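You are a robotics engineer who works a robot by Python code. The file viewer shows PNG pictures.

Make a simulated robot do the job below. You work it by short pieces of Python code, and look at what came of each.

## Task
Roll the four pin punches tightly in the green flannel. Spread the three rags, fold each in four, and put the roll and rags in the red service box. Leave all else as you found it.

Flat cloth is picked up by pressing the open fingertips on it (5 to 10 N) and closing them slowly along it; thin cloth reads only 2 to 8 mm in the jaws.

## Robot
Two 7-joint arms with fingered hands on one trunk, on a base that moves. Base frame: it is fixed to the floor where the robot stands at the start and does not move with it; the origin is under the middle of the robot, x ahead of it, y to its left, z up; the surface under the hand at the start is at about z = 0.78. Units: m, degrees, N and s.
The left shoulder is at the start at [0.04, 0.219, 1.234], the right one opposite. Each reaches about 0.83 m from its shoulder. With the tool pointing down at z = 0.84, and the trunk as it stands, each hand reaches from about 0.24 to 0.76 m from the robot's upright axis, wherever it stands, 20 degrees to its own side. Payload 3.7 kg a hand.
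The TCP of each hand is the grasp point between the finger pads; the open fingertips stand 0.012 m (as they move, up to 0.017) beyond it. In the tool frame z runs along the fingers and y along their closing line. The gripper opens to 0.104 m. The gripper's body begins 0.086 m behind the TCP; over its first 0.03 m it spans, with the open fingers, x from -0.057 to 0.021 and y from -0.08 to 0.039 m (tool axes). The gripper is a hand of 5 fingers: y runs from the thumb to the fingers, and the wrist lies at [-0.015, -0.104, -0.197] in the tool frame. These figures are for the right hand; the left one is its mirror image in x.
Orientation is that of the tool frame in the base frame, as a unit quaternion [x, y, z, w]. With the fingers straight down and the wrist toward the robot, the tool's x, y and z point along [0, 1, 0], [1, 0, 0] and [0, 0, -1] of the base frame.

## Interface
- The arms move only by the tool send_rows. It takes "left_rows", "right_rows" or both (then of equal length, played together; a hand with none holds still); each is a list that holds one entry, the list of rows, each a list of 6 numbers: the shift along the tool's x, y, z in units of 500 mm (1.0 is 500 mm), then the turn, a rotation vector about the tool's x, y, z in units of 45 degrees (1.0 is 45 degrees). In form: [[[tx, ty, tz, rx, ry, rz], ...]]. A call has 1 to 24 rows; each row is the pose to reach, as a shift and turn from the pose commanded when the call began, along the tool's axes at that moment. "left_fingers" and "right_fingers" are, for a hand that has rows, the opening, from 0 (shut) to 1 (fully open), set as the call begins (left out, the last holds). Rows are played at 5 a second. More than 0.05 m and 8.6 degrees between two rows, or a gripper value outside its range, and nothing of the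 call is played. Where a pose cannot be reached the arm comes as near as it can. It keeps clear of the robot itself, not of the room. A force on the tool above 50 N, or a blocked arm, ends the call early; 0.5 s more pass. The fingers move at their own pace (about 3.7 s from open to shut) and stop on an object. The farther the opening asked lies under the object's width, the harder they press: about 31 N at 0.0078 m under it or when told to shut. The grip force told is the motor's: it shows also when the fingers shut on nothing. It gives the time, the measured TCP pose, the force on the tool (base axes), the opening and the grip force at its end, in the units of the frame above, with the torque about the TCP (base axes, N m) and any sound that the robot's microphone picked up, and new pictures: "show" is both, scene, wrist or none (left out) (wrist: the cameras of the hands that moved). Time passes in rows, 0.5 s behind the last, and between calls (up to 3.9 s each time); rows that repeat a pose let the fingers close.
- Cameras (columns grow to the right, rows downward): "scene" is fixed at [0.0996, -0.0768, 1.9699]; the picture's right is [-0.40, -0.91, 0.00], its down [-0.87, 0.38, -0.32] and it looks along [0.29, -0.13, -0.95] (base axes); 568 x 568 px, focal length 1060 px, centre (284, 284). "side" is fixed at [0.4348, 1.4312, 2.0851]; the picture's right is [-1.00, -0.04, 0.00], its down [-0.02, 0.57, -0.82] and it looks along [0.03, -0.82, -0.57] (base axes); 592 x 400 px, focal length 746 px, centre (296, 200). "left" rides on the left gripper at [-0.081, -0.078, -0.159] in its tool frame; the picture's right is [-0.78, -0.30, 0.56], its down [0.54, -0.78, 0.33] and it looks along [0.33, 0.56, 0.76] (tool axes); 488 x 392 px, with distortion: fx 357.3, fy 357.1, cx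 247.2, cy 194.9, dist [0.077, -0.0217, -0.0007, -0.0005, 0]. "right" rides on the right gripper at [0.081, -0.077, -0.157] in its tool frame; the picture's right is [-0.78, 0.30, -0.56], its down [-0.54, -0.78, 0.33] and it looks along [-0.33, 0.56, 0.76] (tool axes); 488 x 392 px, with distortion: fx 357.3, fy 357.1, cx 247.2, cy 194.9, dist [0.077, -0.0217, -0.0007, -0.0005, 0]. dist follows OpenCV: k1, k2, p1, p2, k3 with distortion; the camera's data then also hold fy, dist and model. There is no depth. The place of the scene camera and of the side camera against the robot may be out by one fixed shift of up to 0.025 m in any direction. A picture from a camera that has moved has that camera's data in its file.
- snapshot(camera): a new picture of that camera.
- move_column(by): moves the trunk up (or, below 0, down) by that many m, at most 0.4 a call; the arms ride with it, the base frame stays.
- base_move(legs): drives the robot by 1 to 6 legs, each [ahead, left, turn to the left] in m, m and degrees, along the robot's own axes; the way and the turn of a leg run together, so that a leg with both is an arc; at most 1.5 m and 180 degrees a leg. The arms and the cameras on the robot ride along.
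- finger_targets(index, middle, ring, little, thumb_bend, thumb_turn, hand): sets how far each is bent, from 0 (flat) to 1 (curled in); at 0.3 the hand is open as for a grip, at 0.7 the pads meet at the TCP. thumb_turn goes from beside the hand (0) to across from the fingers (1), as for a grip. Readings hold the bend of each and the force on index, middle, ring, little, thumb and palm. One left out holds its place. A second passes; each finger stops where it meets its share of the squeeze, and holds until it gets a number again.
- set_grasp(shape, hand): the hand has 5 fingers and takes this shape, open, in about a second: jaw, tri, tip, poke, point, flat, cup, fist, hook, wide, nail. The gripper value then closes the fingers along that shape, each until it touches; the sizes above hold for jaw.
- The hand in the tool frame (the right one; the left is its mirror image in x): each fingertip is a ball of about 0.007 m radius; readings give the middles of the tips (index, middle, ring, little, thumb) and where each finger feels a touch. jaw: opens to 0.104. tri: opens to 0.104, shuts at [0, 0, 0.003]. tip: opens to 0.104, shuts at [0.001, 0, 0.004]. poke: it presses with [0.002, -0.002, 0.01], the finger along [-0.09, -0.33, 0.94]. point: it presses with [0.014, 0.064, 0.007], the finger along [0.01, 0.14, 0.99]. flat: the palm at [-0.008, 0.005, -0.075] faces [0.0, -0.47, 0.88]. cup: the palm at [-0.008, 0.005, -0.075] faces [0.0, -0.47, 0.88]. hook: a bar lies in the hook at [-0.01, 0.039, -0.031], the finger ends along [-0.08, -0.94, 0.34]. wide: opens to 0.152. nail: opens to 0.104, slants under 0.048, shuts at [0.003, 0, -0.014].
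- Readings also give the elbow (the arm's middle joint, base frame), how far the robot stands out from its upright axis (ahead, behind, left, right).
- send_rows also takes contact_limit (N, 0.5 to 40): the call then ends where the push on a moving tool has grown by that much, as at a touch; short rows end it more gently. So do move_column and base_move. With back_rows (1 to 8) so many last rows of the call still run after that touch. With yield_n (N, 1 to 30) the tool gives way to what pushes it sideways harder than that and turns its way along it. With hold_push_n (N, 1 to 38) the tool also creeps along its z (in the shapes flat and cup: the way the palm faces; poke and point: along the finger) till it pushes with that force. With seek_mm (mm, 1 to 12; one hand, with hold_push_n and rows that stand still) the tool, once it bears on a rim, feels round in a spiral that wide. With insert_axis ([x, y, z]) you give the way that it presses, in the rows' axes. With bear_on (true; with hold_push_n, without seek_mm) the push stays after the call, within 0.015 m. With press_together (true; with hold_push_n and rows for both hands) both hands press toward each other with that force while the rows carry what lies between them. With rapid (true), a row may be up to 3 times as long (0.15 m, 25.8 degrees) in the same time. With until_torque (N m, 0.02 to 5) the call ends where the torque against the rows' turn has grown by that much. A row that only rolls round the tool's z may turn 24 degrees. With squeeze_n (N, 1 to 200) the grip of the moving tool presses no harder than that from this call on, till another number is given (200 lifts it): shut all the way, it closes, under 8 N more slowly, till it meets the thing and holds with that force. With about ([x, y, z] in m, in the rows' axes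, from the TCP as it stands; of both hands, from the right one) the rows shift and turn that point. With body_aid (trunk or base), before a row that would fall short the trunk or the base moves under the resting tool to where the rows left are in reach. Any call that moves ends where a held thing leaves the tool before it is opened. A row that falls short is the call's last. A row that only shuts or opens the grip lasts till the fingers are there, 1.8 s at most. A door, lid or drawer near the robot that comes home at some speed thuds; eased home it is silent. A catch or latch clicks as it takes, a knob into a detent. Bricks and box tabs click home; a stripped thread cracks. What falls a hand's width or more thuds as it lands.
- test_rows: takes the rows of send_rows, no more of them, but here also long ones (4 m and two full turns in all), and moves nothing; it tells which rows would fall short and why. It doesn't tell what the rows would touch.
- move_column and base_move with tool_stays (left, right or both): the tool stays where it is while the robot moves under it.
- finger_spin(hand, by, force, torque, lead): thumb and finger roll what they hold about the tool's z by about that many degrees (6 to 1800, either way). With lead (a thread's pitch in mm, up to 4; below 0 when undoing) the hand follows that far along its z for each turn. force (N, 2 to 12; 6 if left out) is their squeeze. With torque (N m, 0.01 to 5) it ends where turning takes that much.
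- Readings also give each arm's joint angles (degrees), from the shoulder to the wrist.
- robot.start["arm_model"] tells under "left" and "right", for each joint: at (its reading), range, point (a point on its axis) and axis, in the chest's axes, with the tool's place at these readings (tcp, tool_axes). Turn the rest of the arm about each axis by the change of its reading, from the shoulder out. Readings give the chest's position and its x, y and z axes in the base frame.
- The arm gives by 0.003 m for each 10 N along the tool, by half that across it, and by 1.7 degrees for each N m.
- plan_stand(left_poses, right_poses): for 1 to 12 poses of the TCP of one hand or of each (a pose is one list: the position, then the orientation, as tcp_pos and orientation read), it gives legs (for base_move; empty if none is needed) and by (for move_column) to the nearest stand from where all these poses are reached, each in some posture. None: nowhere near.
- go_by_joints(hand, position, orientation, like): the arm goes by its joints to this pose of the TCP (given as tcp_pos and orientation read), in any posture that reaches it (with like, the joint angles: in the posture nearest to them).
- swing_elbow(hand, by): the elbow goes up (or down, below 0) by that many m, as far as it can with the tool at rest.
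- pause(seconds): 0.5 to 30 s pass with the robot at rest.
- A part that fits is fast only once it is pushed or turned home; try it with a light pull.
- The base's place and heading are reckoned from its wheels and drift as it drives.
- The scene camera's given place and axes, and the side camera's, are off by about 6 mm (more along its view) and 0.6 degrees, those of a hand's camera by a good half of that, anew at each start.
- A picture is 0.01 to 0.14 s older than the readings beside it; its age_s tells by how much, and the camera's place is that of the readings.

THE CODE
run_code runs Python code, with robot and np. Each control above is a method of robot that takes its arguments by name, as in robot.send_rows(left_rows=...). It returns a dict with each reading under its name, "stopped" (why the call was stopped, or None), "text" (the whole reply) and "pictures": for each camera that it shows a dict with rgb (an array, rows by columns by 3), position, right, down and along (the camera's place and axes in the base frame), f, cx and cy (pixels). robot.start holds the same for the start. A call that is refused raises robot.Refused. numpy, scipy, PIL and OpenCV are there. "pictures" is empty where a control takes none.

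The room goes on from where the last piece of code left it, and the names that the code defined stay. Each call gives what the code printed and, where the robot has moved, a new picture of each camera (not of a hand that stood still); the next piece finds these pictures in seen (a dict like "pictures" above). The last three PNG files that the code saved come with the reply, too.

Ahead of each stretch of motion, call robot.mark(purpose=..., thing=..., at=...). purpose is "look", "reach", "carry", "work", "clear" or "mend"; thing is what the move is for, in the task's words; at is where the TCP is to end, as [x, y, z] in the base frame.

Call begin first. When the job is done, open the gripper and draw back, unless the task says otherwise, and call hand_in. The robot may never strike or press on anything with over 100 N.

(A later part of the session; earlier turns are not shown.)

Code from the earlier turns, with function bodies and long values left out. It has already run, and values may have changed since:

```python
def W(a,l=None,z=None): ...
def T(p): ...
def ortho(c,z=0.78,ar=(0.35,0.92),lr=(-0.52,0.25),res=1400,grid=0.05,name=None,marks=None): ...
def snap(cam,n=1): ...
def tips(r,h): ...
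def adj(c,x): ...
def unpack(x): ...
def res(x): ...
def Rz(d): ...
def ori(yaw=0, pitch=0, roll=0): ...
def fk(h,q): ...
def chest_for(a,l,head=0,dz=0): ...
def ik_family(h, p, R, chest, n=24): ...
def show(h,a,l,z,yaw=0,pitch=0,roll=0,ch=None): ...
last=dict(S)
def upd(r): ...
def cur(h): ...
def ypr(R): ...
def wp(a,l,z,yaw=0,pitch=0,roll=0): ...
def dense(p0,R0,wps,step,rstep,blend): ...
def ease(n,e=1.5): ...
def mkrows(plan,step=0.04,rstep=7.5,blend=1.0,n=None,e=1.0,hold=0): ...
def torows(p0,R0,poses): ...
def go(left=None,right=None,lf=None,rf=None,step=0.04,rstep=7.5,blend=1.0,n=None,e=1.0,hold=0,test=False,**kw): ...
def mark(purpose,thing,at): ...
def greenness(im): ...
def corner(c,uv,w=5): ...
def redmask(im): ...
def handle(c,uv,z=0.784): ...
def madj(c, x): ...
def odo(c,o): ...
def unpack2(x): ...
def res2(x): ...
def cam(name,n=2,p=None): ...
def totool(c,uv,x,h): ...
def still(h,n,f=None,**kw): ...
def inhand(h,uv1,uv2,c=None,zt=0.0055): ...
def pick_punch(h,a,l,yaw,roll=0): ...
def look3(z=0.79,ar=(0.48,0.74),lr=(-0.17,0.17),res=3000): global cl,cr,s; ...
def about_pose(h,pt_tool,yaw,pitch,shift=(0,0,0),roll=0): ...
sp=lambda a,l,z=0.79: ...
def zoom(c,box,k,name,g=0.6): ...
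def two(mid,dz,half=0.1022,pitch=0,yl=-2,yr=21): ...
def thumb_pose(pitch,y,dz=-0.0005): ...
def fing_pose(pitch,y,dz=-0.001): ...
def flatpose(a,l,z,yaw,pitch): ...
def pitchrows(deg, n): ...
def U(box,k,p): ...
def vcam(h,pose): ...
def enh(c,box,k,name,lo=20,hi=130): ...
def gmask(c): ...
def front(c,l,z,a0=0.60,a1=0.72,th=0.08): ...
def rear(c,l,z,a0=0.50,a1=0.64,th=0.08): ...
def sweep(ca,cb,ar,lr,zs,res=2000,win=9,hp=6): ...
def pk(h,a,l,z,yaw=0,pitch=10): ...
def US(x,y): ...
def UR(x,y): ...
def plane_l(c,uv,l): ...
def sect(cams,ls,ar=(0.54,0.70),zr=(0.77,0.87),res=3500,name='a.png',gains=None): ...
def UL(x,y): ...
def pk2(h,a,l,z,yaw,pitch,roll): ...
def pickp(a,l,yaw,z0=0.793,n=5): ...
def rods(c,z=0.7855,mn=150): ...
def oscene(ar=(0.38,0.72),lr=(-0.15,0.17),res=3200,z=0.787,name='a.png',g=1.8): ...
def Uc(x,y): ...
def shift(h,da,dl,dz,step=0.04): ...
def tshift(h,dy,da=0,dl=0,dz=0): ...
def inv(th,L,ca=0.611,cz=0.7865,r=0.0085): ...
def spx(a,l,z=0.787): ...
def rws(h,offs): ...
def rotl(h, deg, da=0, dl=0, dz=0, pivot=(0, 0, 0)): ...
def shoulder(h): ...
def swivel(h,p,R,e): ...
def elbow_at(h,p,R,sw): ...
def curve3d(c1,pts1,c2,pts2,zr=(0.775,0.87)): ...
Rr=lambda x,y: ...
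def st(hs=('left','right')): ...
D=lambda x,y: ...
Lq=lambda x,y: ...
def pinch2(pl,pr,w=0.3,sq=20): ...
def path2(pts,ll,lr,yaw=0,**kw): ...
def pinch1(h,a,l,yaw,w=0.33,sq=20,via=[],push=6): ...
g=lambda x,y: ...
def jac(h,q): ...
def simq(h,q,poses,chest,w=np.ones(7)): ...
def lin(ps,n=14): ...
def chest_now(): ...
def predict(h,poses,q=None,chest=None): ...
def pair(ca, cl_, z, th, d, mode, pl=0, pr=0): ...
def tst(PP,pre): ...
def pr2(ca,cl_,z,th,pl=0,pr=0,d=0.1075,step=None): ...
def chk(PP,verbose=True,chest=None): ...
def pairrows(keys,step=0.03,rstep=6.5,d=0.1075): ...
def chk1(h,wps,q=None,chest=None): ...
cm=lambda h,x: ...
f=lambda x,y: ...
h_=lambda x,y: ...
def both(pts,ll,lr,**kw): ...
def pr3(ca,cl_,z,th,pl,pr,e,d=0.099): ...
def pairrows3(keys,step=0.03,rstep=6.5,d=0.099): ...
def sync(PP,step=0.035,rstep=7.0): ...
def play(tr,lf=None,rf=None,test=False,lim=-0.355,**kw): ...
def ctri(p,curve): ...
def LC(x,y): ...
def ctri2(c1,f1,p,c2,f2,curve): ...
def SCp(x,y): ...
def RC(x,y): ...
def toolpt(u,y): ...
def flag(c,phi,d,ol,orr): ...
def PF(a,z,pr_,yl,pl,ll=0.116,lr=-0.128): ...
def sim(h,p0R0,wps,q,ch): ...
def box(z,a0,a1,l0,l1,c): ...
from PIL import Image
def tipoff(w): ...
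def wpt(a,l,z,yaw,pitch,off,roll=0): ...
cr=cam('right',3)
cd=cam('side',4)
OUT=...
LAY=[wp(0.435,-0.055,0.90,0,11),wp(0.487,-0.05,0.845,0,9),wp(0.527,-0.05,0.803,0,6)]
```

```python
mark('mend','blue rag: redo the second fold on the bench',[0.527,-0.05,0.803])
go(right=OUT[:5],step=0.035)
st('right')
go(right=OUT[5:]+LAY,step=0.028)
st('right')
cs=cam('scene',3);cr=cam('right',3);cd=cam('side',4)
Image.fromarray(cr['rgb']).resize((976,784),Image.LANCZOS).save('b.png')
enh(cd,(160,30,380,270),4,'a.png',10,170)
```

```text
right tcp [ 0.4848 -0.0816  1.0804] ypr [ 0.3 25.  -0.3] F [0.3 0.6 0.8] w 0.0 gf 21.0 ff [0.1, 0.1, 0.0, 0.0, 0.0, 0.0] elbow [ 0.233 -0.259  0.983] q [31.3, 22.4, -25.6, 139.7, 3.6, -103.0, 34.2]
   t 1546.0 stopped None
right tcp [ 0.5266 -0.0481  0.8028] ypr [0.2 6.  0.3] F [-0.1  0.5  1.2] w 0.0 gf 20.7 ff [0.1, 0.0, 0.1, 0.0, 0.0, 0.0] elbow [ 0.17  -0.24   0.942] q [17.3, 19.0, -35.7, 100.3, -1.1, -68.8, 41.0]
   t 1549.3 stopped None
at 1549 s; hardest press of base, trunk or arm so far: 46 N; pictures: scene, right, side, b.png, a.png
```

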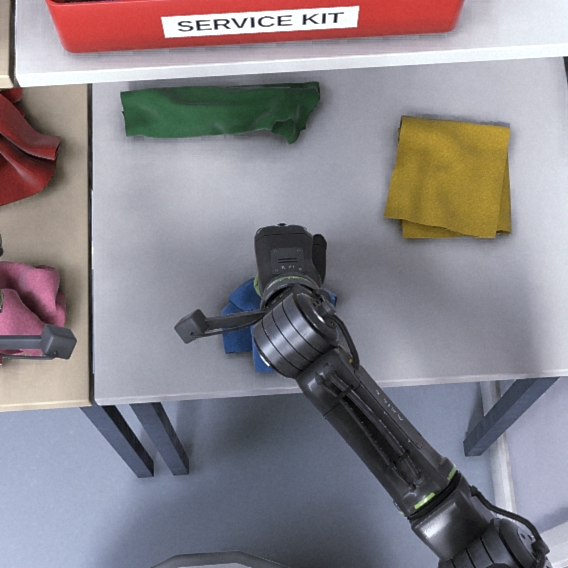

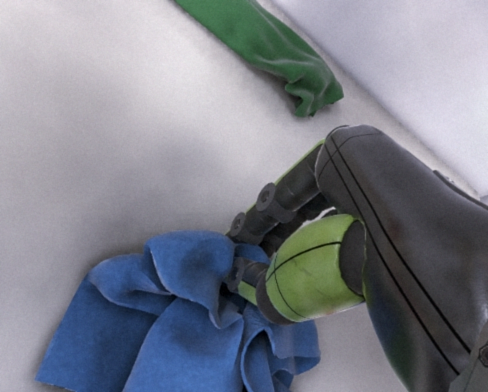

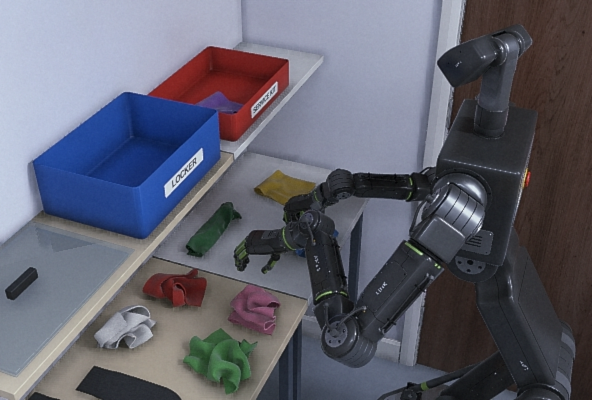

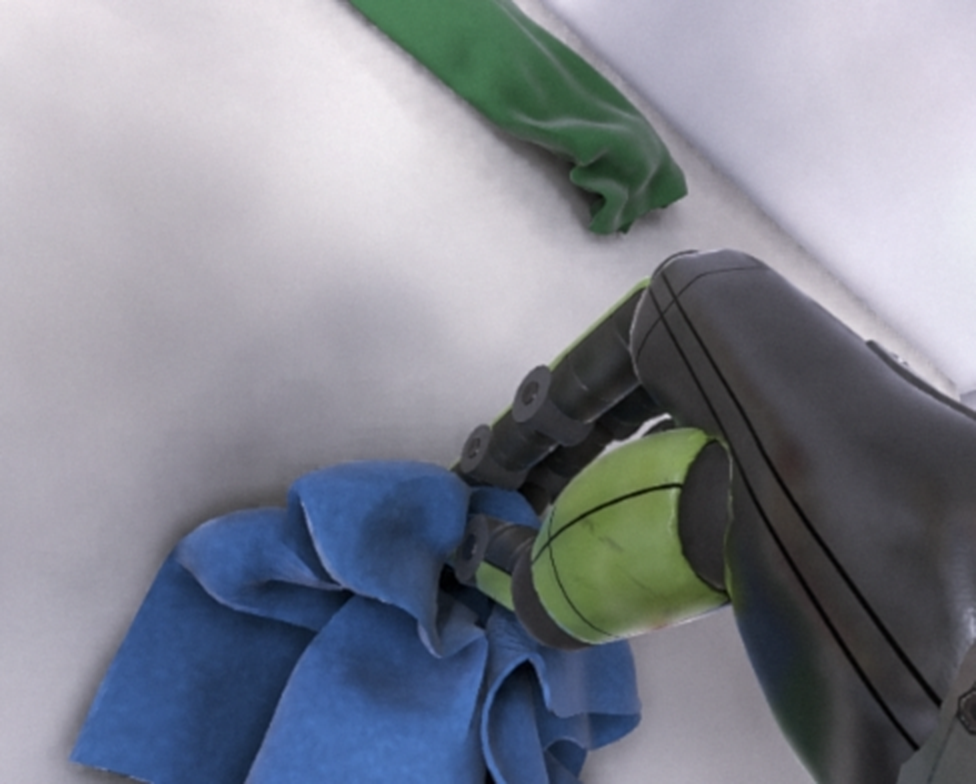

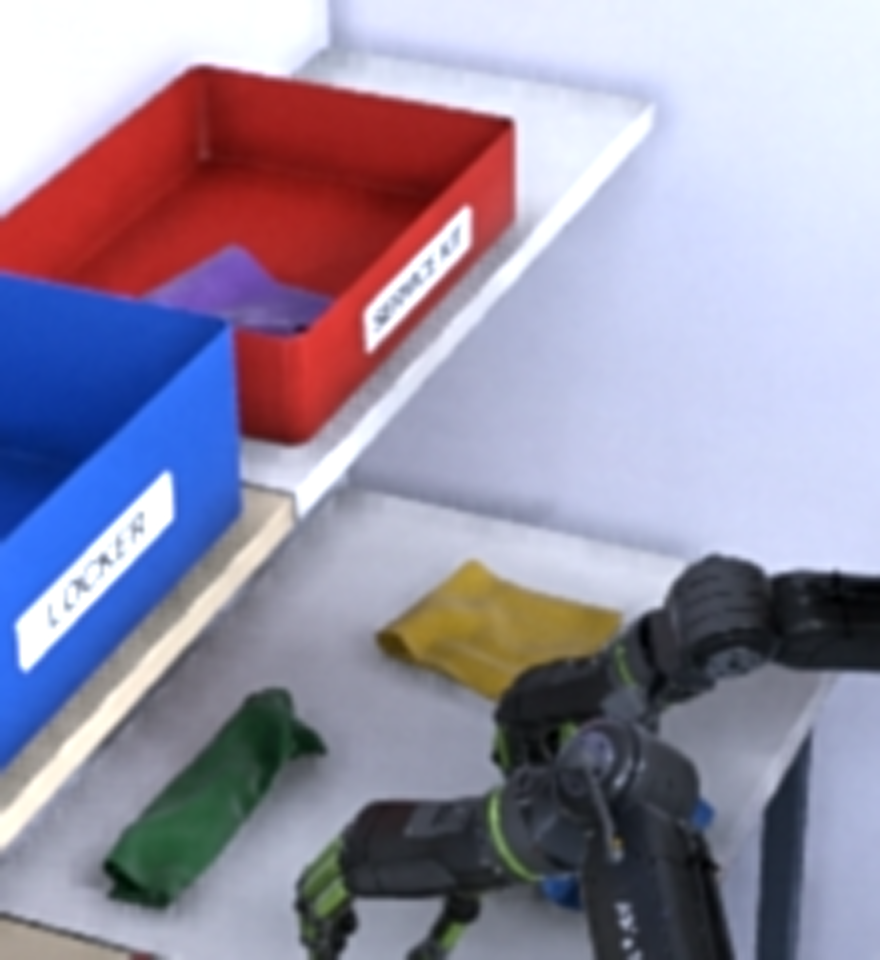

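```python
go(right=[wp(0.537,-0.05,0.802,0,6)],rf=0.4,n=6)
go(right=[wp(0.548,-0.055,0.84,0,6),wp(0.52,-0.12,0.87,0,6),wp(0.47,-0.19,0.875,0,4)],step=0.03)
st('right')
cs=cam('scene',4);cr=cam('right',3)
Image.fromarray(cr['rgb']).resize((976,784),Image.LANCZOS).save('b.png')
oscene((0.38,0.60),(-0.16,0.08),4000,0.787,'a.png',1.7)
```

```text
Traceback (most recent call last):
  File "code558", line 2, in <module>
    go(right=[wp(0.548,-0.055,0.84,0,6),wp(0.52,-0.12,0.87,0,6),wp(0.47,-0.19,0.875,0,4)],step=0.03)
    ~~^^^^^^^^^^^^^^^^^^^^^^^^^^^^^^^^^^^^^^^^^^^^^^^^^^^^^^^^^^^^^^^^^^^^^^^^^^^^^^^^^^^^^^^^^^^^^^
  File "code8", line 59, in go
    return play(mkrows(plan,step,rstep,blend,n,e,hold),lf,rf,test,**kw)
  File "code456", line 9, in play
    if m<lim and m<P[0,3,1]-0.002: raise RuntimeError(f'right elbow would reach l={m:.3f}')
                                   ^^^^^^^^^^^^^^^^^^^^^^^^^^^^^^^^^^^^^^^^^^^^^^^^^^^^^^^^
RuntimeError: right elbow would reach l=-0.357
at 1551 s; hardest press of base, trunk or arm so far: 46 N; pictures: scene, right, side
```

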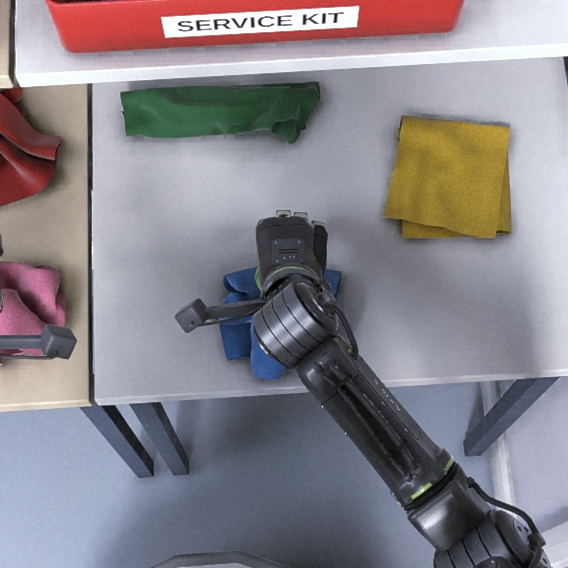

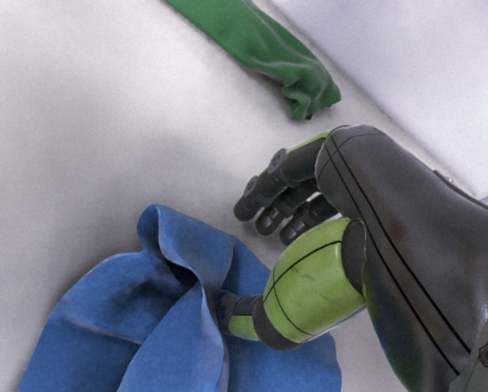

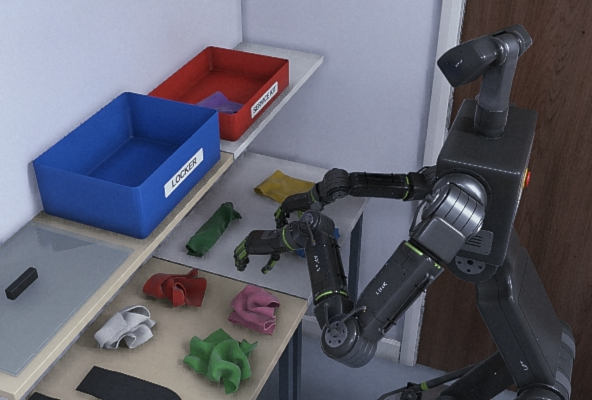

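```python
P=[wp(0.548,-0.055,0.84,0,6),wp(0.53,-0.11,0.87,-4,4),wp(0.50,-0.16,0.875,-8,0)]
go(right=P,step=0.03,test='q')
go(right=P,step=0.03)
st('right')
cs=cam('scene',4);cr=cam('right',3)
Image.fromarray(cr['rgb']).resize((976,784),Image.LANCZOS).save('b.png')
oscene((0.38,0.60),(-0.16,0.08),4000,0.787,'a.png',1.7)
```

```text
right n 7 elbow l min -0.305 max -0.237 zmin 0.947 zmax 0.970 amax 0.189 wrist l min -0.160 q end [ 17.  32. -22. 114.  15. -85.  38.] margin [ 83.  42. 112.  30. 149.  30. 132.]
right tcp [ 0.4998 -0.1604  0.8756] ypr [-7.9  0.2 -0.1] F [-0.3  0.6  0.7] w 0.0403 gf 0.0 ff [0.0, 0.0, 0.1, 0.0, 0.0, 0.0] elbow [ 0.159 -0.307  0.969] q [16.4, 31.5, -22.2, 114.6, 14.2, -85.2, 38.5]
   t 1553.0 stopped None
at 1553 s; hardest press of base, trunk or arm so far: 46 N; pictures: scene, right, side, b.png, a.png
```

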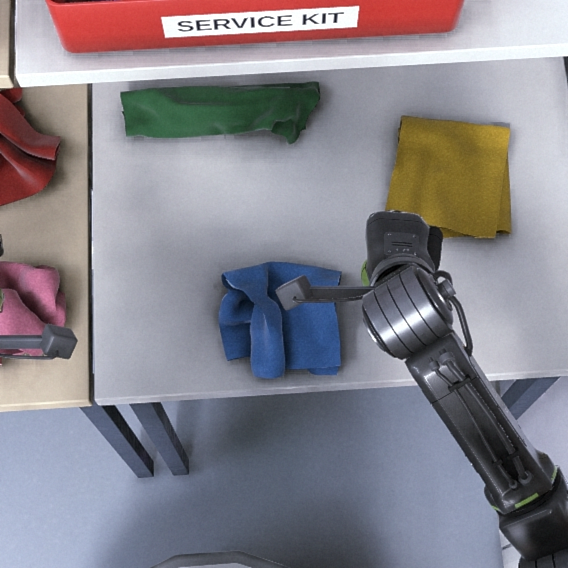

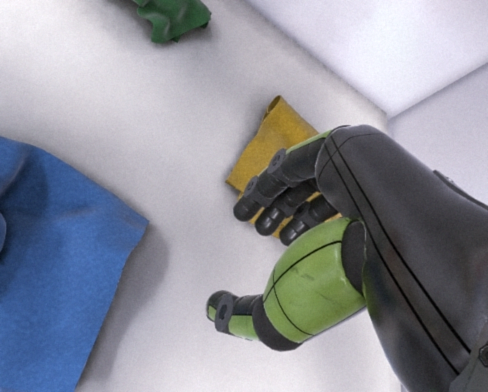

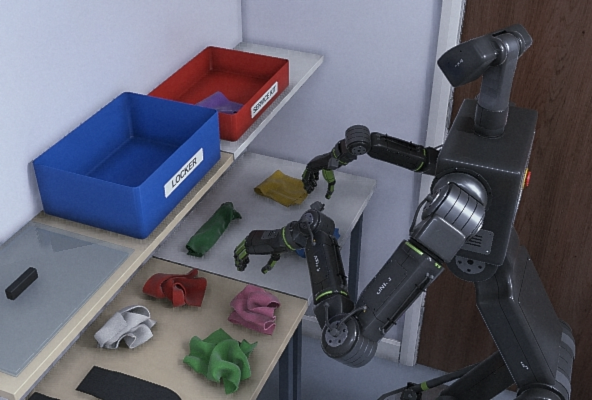

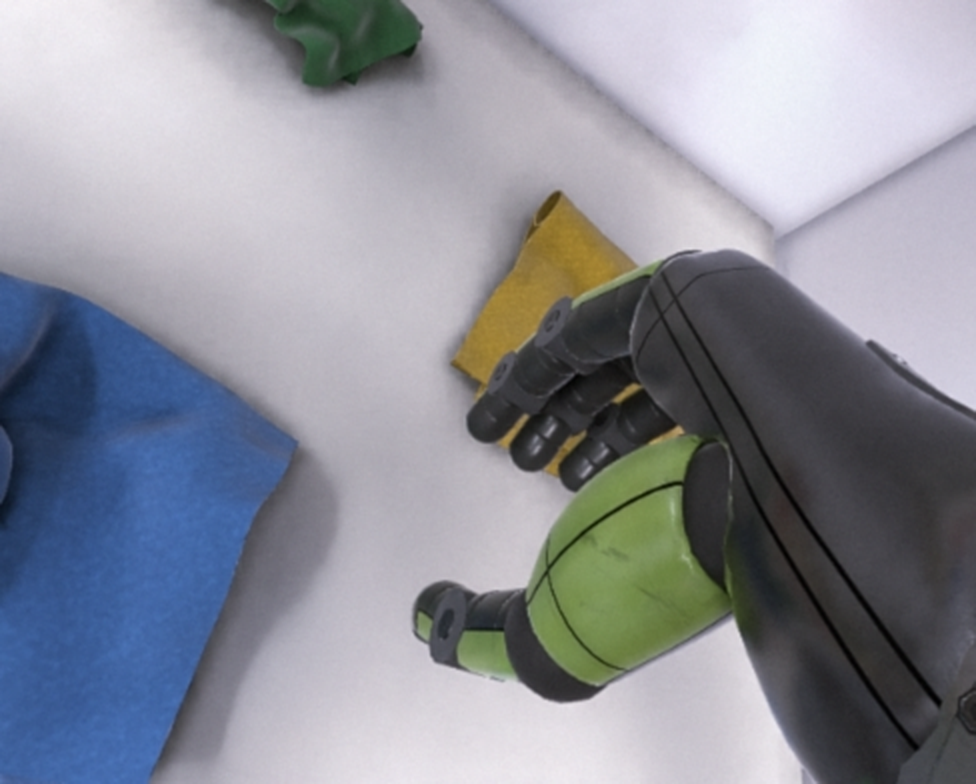

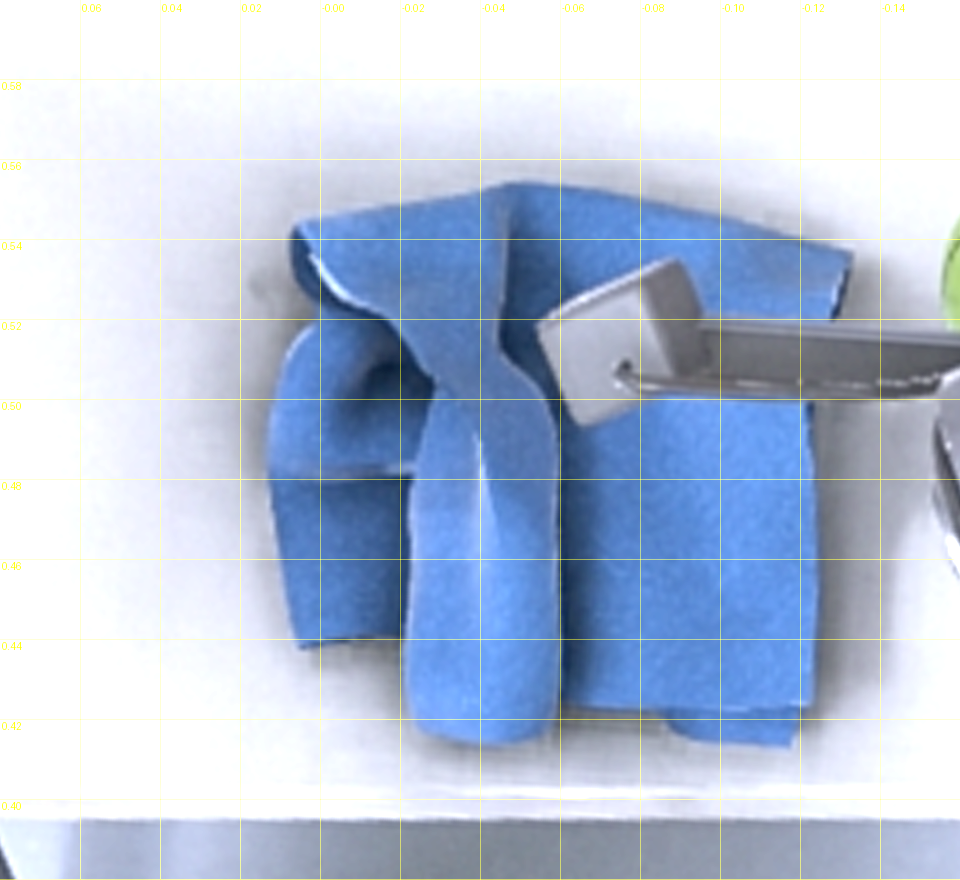

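```python
L0=[wp(0.47,0.10,0.89,-45,8),wp(0.435,-0.04,0.84,-85,0)]
L1=[wp(0.435,-0.04,0.80,-85,0),wp(0.45,-0.04,0.86,-85,0),wp(0.53,-0.04,0.90,-80,0),wp(0.61,-0.04,0.875,-72,0),wp(0.67,-0.04,0.81,-65,0)]
chk1('left',L0+L1)
chk1('right',[wp(0.52,-0.235,0.89,-12,0)])
```

```text
left [0.47 0.1  0.89] [ 43.  34. -63. 111.  38. -57.  22.] elbow [0.245 0.457 1.034] min l 0.457 wrist [0.388 0.203 1.071] mg 23.0
left [ 0.435 -0.04   0.84 ] [ 55.  10. -77.  82.  67. -55. -21.] elbow [0.314 0.33  1.048] min l 0.330 wrist [0.441 0.065 1.037] mg 33.0
left [ 0.435 -0.04   0.8  ] [ 51.   9. -79.  77.  67. -51. -26.] elbow [0.304 0.323 1.033] min l 0.323 wrist [0.441 0.065 0.997] mg 32.0
left [ 0.45 -0.04  0.86] [ 57.   9. -76.  81.  70. -57. -23.] elbow [0.322 0.327 1.059] min l 0.323 wrist [0.456 0.065 1.057] mg 32.0
left [ 0.53 -0.04  0.9 ] [ 64.   3. -71.  64.  77. -60. -30.] elbow [0.343 0.294 1.094] min l 0.294 wrist [0.527 0.065 1.097] mg 26.0
left [ 0.61  -0.04   0.875] [ 68. -12. -66.  26.  82. -55. -48.] elbow [0.344 0.214 1.121] min l 0.214 wrist [0.592 0.064 1.072] mg 11.0
left [ 0.67 -0.04  0.81] [ 67. -19. -64.   9.  84. -50. -57.] elbow [0.331 0.176 1.119] min l 0.176 wrist [0.585 0.065 1.022] mg 4.0
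right [ 0.52  -0.235  0.89 ] [ 17.  37. -15. 109.  22. -82.  35.] elbow [ 0.159 -0.335  0.991] min l -0.335 wrist [ 0.415 -0.228  1.087] mg 30.0
at 1553 s; hardest press of base, trunk or arm so far: 46 N; pictures: none, as the robot has not moved
```

```python
R0=[wp(0.47,-0.08,0.87,35,0),wp(0.435,-0.04,0.84,80,0)]
R1=[wp(0.435,-0.04,0.80,80,0),wp(0.45,-0.04,0.86,80,0),wp(0.53,-0.04,0.90,80,0),wp(0.61,-0.04,0.875,80,0),wp(0.67,-0.04,0.81,80,0),wp(0.66,-0.06,0.86,60,0),wp(0.55,-0.16,0.87,0,0)]
chk1('right',R0+R1)
chk1('left',L0+L1[:3]+[wp(0.61,-0.04,0.875,-62,8),wp(0.67,-0.04,0.81,-55,18)])
```

```text
right [ 0.47 -0.08  0.87] [ 20.  37. -31. 114.  40. -71.   6.] elbow [ 0.171 -0.328  0.99 ] min l -0.328 wrist [ 0.393 -0.152  1.067] mg 29.0
right [ 0.435 -0.04   0.84 ] [ 28.  37. -41. 102.  70. -70. -41.] elbow [ 0.202 -0.325  1.005] min l -0.335 wrist [ 0.432 -0.145  1.037] mg 30.0
right [ 0.435 -0.04   0.8  ] [ 26.  35. -42.  97.  68. -66. -46.] elbow [ 0.194 -0.318  0.994] min l -0.325 wrist [ 0.432 -0.145  0.997] mg 42.0
right [ 0.45 -0.04  0.86] [ 32.  36. -40. 101.  71. -73. -41.] elbow [ 0.216 -0.321  1.011] min l -0.321 wrist [ 0.447 -0.145  1.057] mg 42.0
right [ 0.53 -0.04  0.9 ] [ 45.  29. -40.  83.  75. -79. -47.] elbow [ 0.276 -0.286  1.038] min l -0.321 wrist [ 0.527 -0.145  1.097] mg 36.0
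right [ 0.61  -0.04   0.875] [ 56.  18. -41.  52.  75. -76. -64.] elbow [ 0.325 -0.227  1.068] min l -0.286 wrist [ 0.607 -0.145  1.072] mg 36.0
right [ 0.67 -0.04  0.81] [ 70.   0. -40.   1.  78. -69. -94.] elbow [ 0.365 -0.133  1.134] min l -0.227 wrist [ 0.637 -0.141  1.023] mg -1.0
right [ 0.66 -0.06  0.86] [ 83.  -6. -36. -27.  83. -56. -93.] elbow [ 0.375 -0.1    1.208] min l -0.136 wrist [ 0.621 -0.158  1.057] mg -29.0
right [ 0.55 -0.16  0.87] [ 103.  -15.  -26.  -87.  137.  -27. -115.] elbow [ 0.351 -0.049  1.315] min l -0.100 wrist [ 0.446 -0.175  1.067] mg -89.0
left [0.47 0.1  0.89] [ 43.  34. -63. 111.  38. -57.  22.] elbow [0.245 0.457 1.034] min l 0.457 wrist [0.388 0.203 1.071] mg 23.0
left [ 0.435 -0.04   0.84 ] [ 55.  10. -77.  82.  67. -55. -21.] elbow [0.314 0.33  1.048] min l 0.330 wrist [0.441 0.065 1.037] mg 33.0
left [ 0.435 -0.04   0.8  ] [ 51.   9. -79.  77.  67. -51. -26.] elbow [0.304 0.323 1.033] min l 0.323 wrist [0.441 0.065 0.997] mg 32.0
left [ 0.45 -0.04  0.86] [ 57.   9. -76.  81.  70. -57. -23.] elbow [0.322 0.327 1.059] min l 0.323 wrist [0.456 0.065 1.057] mg 32.0
left [ 0.53 -0.04  0.9 ] [ 64.   3. -71.  64.  77. -60. -30.] elbow [0.343 0.294 1.094] min l 0.294 wrist [0.527 0.065 1.097] mg 26.0
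left [ 0.61  -0.04   0.875] [ 62.  -1. -67.  48.  73. -45. -27.] elbow [0.338 0.27  1.085] min l 0.270 wrist [0.562 0.083 1.056] mg 22.0
left [ 0.67 -0.04  0.81] [ 60. -16. -50.  10.  93. -32. -70.] elbow [0.323 0.194 1.088] min l 0.194 wrist [0.572 0.094 0.968] mg 7.0
at 1553 s; hardest press of base, trunk or arm so far: 46 N; pictures: none, as the robot has not moved
```

```python
chk1('left',L0+L1[:3]+[wp(0.605,-0.037,0.87,-65,4),wp(0.652,-0.035,0.81,-55,8)])
upd(robot.swing_elbow(hand='right',by=-0.03));st('right')
go(left=L0,right=[wp(0.52,-0.235,0.89,-10,0)],lf=0.6,step=0.04,test='q')
go(left=L0,right=[wp(0.52,-0.235,0.89,-10,0)],lf=0.6,step=0.04)
st()
cs=cam('scene',3);cl=cam('left',3)
Image.fromarray(cl['rgb']).resize((976,784),Image.LANCZOS).save('b.png')
tp=T(tips(last,'left').T).T;print(tp.round(3))
ortho(cl,0.79,(0.38,0.60),(-0.16,0.08),4000,0.02,'a.png',marks=list(tp));
```

```text
left [0.47 0.1  0.89] [ 43.  34. -63. 111.  38. -57.  22.] elbow [0.245 0.457 1.034] min l 0.457 wrist [0.388 0.203 1.071] mg 23.0
left [ 0.435 -0.04   0.84 ] [ 55.  10. -77.  82.  67. -55. -21.] elbow [0.314 0.33  1.048] min l 0.330 wrist [0.441 0.065 1.037] mg 33.0
left [ 0.435 -0.04   0.8  ] [ 51.   9. -79.  77.  67. -51. -26.] elbow [0.304 0.323 1.033] min l 0.323 wrist [0.441 0.065 0.997] mg 32.0
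left [ 0.45 -0.04  0.86] [ 57.   9. -76.  81.  70. -57. -23.] elbow [0.322 0.327 1.059] min l 0.323 wrist [0.456 0.065 1.057] mg 32.0
left [ 0.53 -0.04  0.9 ] [ 64.   3. -71.  64.  77. -60. -30.] elbow [0.343 0.294 1.094] min l 0.294 wrist [0.527 0.065 1.097] mg 26.0
left [ 0.605 -0.037  0.87 ] [ 64.  -3. -68.  43.  75. -49. -31.] elbow [0.341 0.258 1.093] min l 0.258 wrist [0.569 0.076 1.059] mg 20.0
left [ 0.652 -0.035  0.81 ] [ 62. -15. -61.  14.  83. -36. -49.] elbow [0.327 0.194 1.095] min l 0.194 wrist [0.576 0.079 0.991] mg 8.0
right tcp [ 0.4999 -0.1597  0.8751] ypr [-7.9  0.  -0.2] F [0.  0.5 0.3] w 0.0403 gf 0.0 ff [0.1, 0.1, 0.1, 0.0, 0.0, 0.1] elbow [ 0.149 -0.257  0.941] q [12.9, 21.0, -12.6, 114.4, 8.4, -87.7, 26.9]
   t 1553.8 stopped None
left n 14 elbow l min 0.330 max 0.478 zmin 1.010 zmax 1.048 amax 0.314 wrist l min 0.065 q end [ 55.  10. -78.  82.  68. -55. -21.] margin [ 97.  33.  69.  23.  96.  36. 113.]
right n 14 elbow l min -0.289 max -0.257 zmin 0.942 zmax 0.959 amax 0.157 wrist l min -0.232 q end [ 15.  27.  -4. 109.  17. -85.  22.] margin [ 79.  44. 135.  30. 147.  28. 145.]
left tcp [ 0.4353 -0.0407  0.8399] ypr [-85.   -0.1  -0. ] F [-0.  -0.2  0.7] w 0.0611 gf 0.1 ff [0.1, 0.0, 0.1, 0.0, 0.0, 0.0] elbow [0.312 0.331 1.045] q [53.9, 10.3, -76.5, 83.4, 66.5, -56.0, -21.2]
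right tcp [ 0.52   -0.2352  0.8901] ypr [-10.   -0.3  -0.1] F [-0.3  0.5  0.6] w 0.0403 gf 0.0 ff [0.1, 0.0, 0.0, 0.1, 0.0, 0.0] elbow [ 0.158 -0.291  0.959] q [15.1, 27.1, -4.7, 109.4, 16.8, -85.9, 22.0]
   t 1557.7 stopped None
[[ 0.432 -0.079  0.836]
 [ 0.449 -0.078  0.837]
 [ 0.467 -0.077  0.839]
 [ 0.482 -0.077  0.851]
 [ 0.432 -0.001  0.837]]
at 1558 s; hardest press of base, trunk or arm so far: 46 N; pictures: scene, right, left, side, b.png, a.png
```

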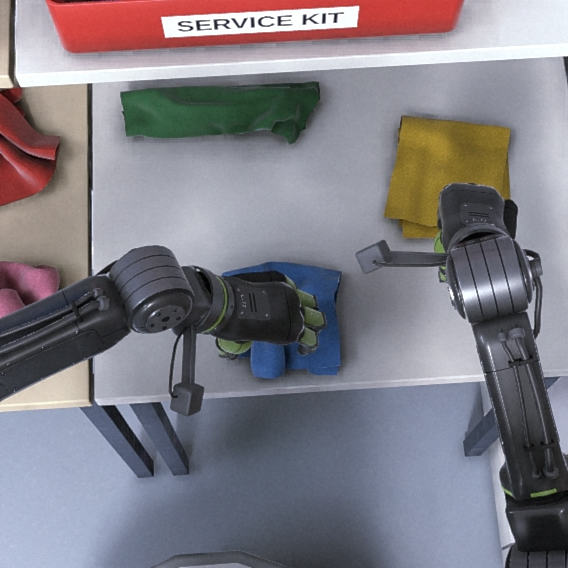

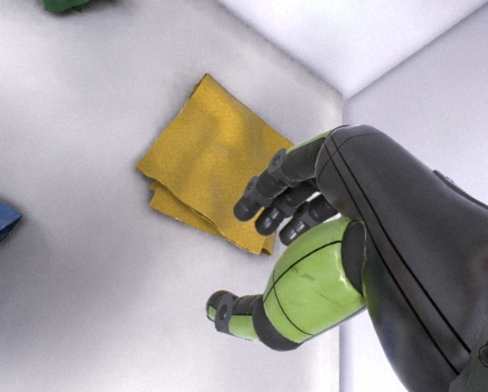

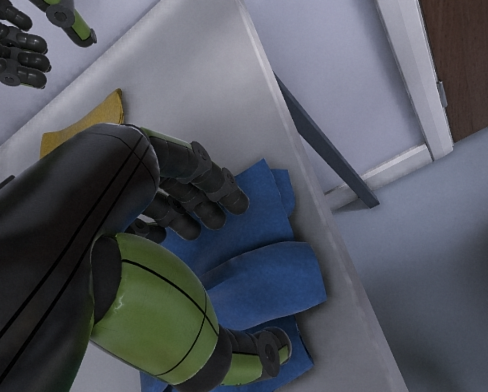

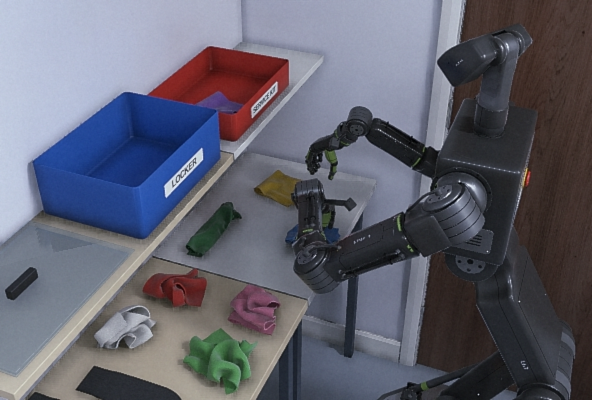

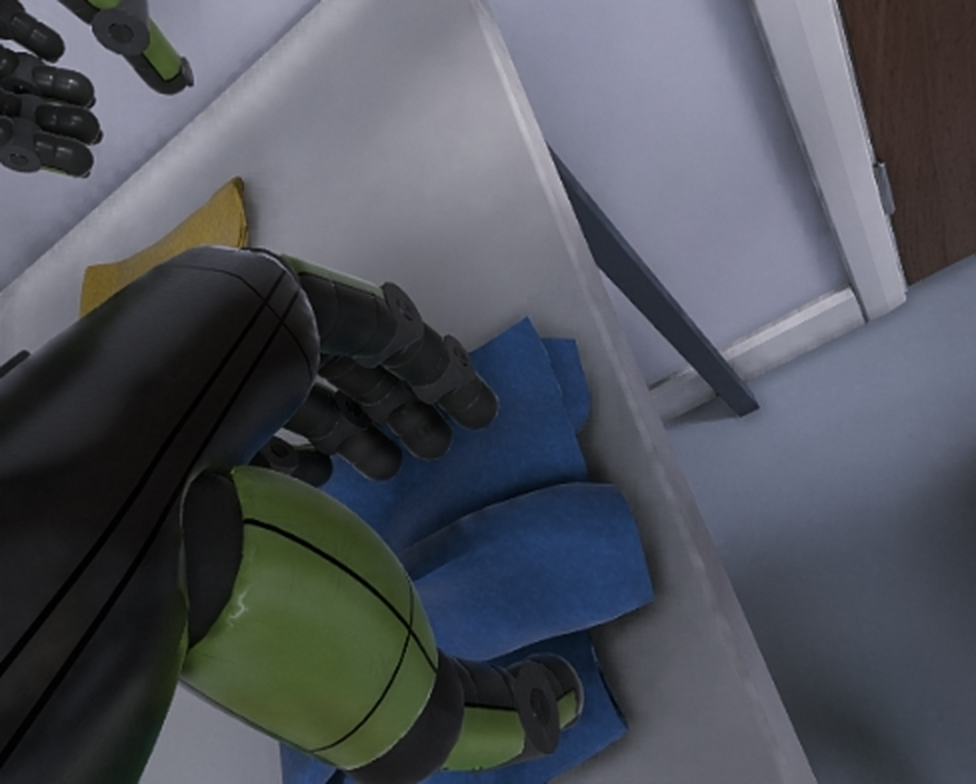

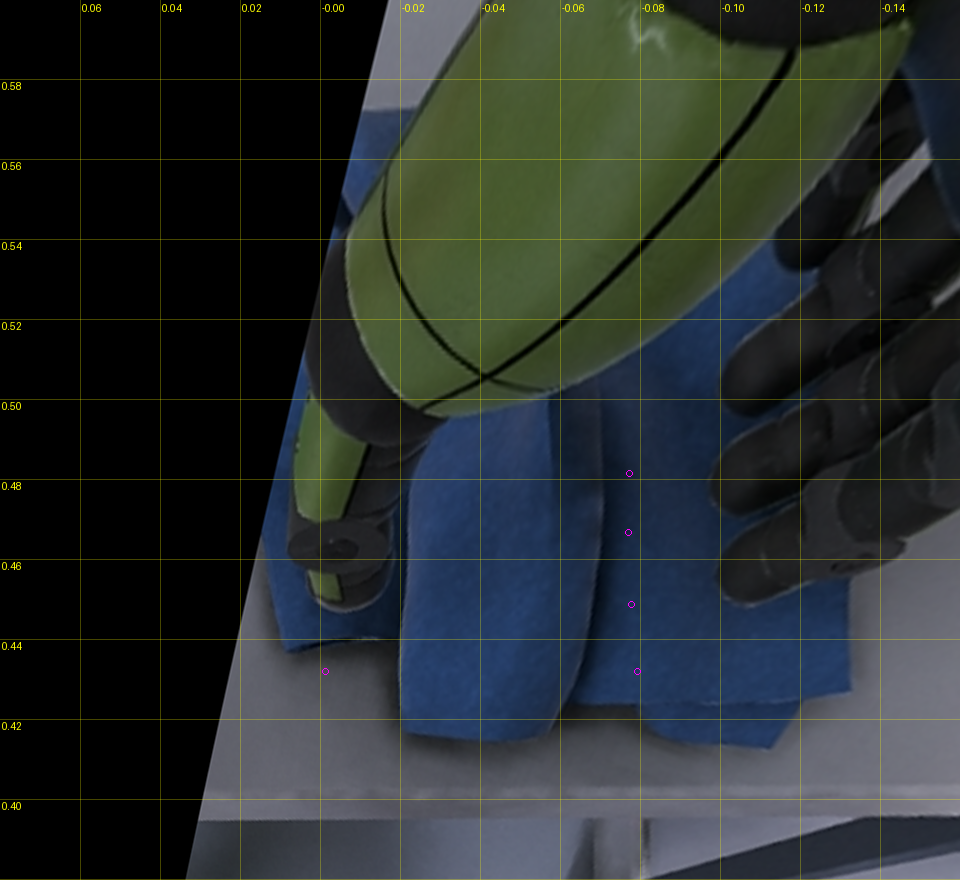

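```python
go(left=[wp(0.437,-0.041,0.806,-85,0)],lf=0.52,step=0.015)
go(left=[wp(0.437,-0.041,0.797,-85,0)],step=0.004,contact_limit=1.5);st('left')
still('left',11,0.0,squeeze_n=21);st('left')
cl=cam('left',3)
Image.fromarray(cl['rgb']).resize((976,784),Image.LANCZOS).save('b.png')
```

```text
left tcp [ 0.4367 -0.0411  0.7975] ypr [-85.   -0.    0.1] F [-0.4 -0.1  2.7] w 0.0533 gf 0.1 ff [0.0, 0.0, 0.0, 0.1, 0.0, 0.0] elbow [0.301 0.321 1.029] q [50.4, 8.8, -77.5, 77.3, 66.2, -51.7, -26.3]
   t 1560.8 stopped stopped in row 4 (left hand): the force on the tool changed by as much as was asked; the commanded pose now lies on the row's line, as far along as the tool got
left tcp [ 0.437  -0.0409  0.798 ] ypr [-85.   -0.1  -0. ] F [-0.1  0.2  3.1] w 0.0 gf 21.3 ff [0.0, 0.0, 0.1, 0.0, 0.1, 0.0] elbow [0.301 0.321 1.029] q [50.5, 8.7, -77.5, 77.2, 66.3, -51.9, -26.4]
   t 1565.4 stopped None
at 1565 s; hardest press of base, trunk or arm so far: 46 N; pictures: scene, left, side, b.png
```

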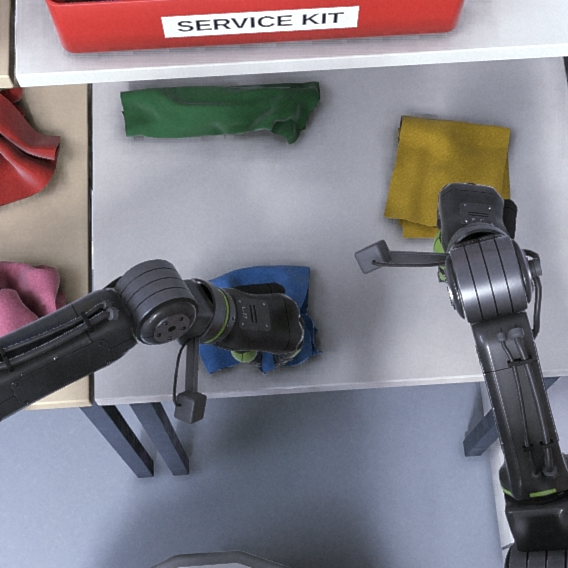

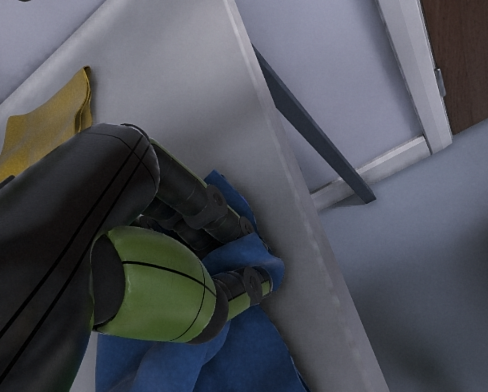

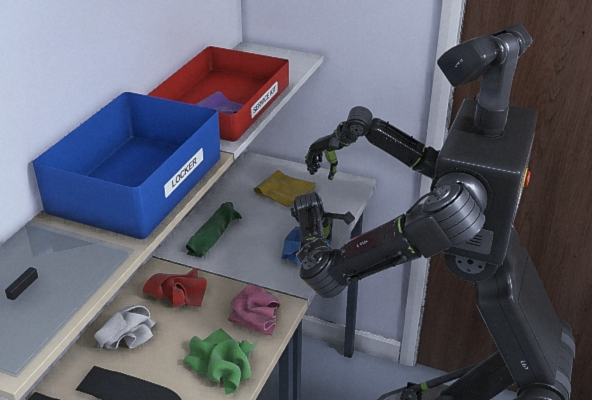

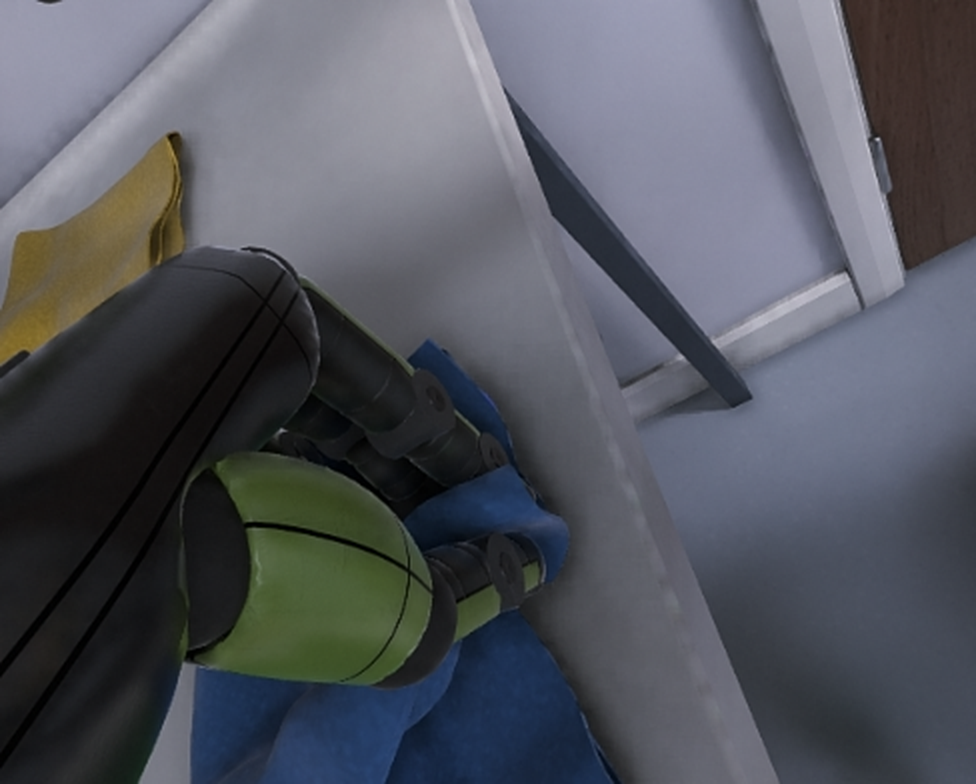

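```python
go(left=[wp(0.445,-0.035,0.84,-85,0),wp(0.485,-0.025,0.885,-84,0)],step=0.018);st('left')
cs=cam('scene',3);cl=cam('left',3);cd=cam('side',4)
Image.fromarray(cl['rgb']).resize((976,784),Image.LANCZOS).save('b.png')
oscene((0.36,0.64),(-0.16,0.14),3200,0.787,'a.png',1.7)
enh(cd,(230,150,380,290),6,'c.png',10,150)
```

```text
left tcp [ 0.4846 -0.0248  0.8843] ypr [-84.1   0.4  -0.1] F [-0.4 -0.1  0.5] w 0.0 gf 20.5 ff [0.0, 0.0, 0.0, 0.0, 0.0, 0.0] elbow [0.328 0.33  1.07 ] q [59.0, 10.0, -71.3, 78.0, 73.6, -60.5, -27.0]
   t 1567.3 stopped None
at 1567 s; hardest press of base, trunk or arm so far: 46 N; pictures: scene, left, side, b.png, a.png, c.png
```

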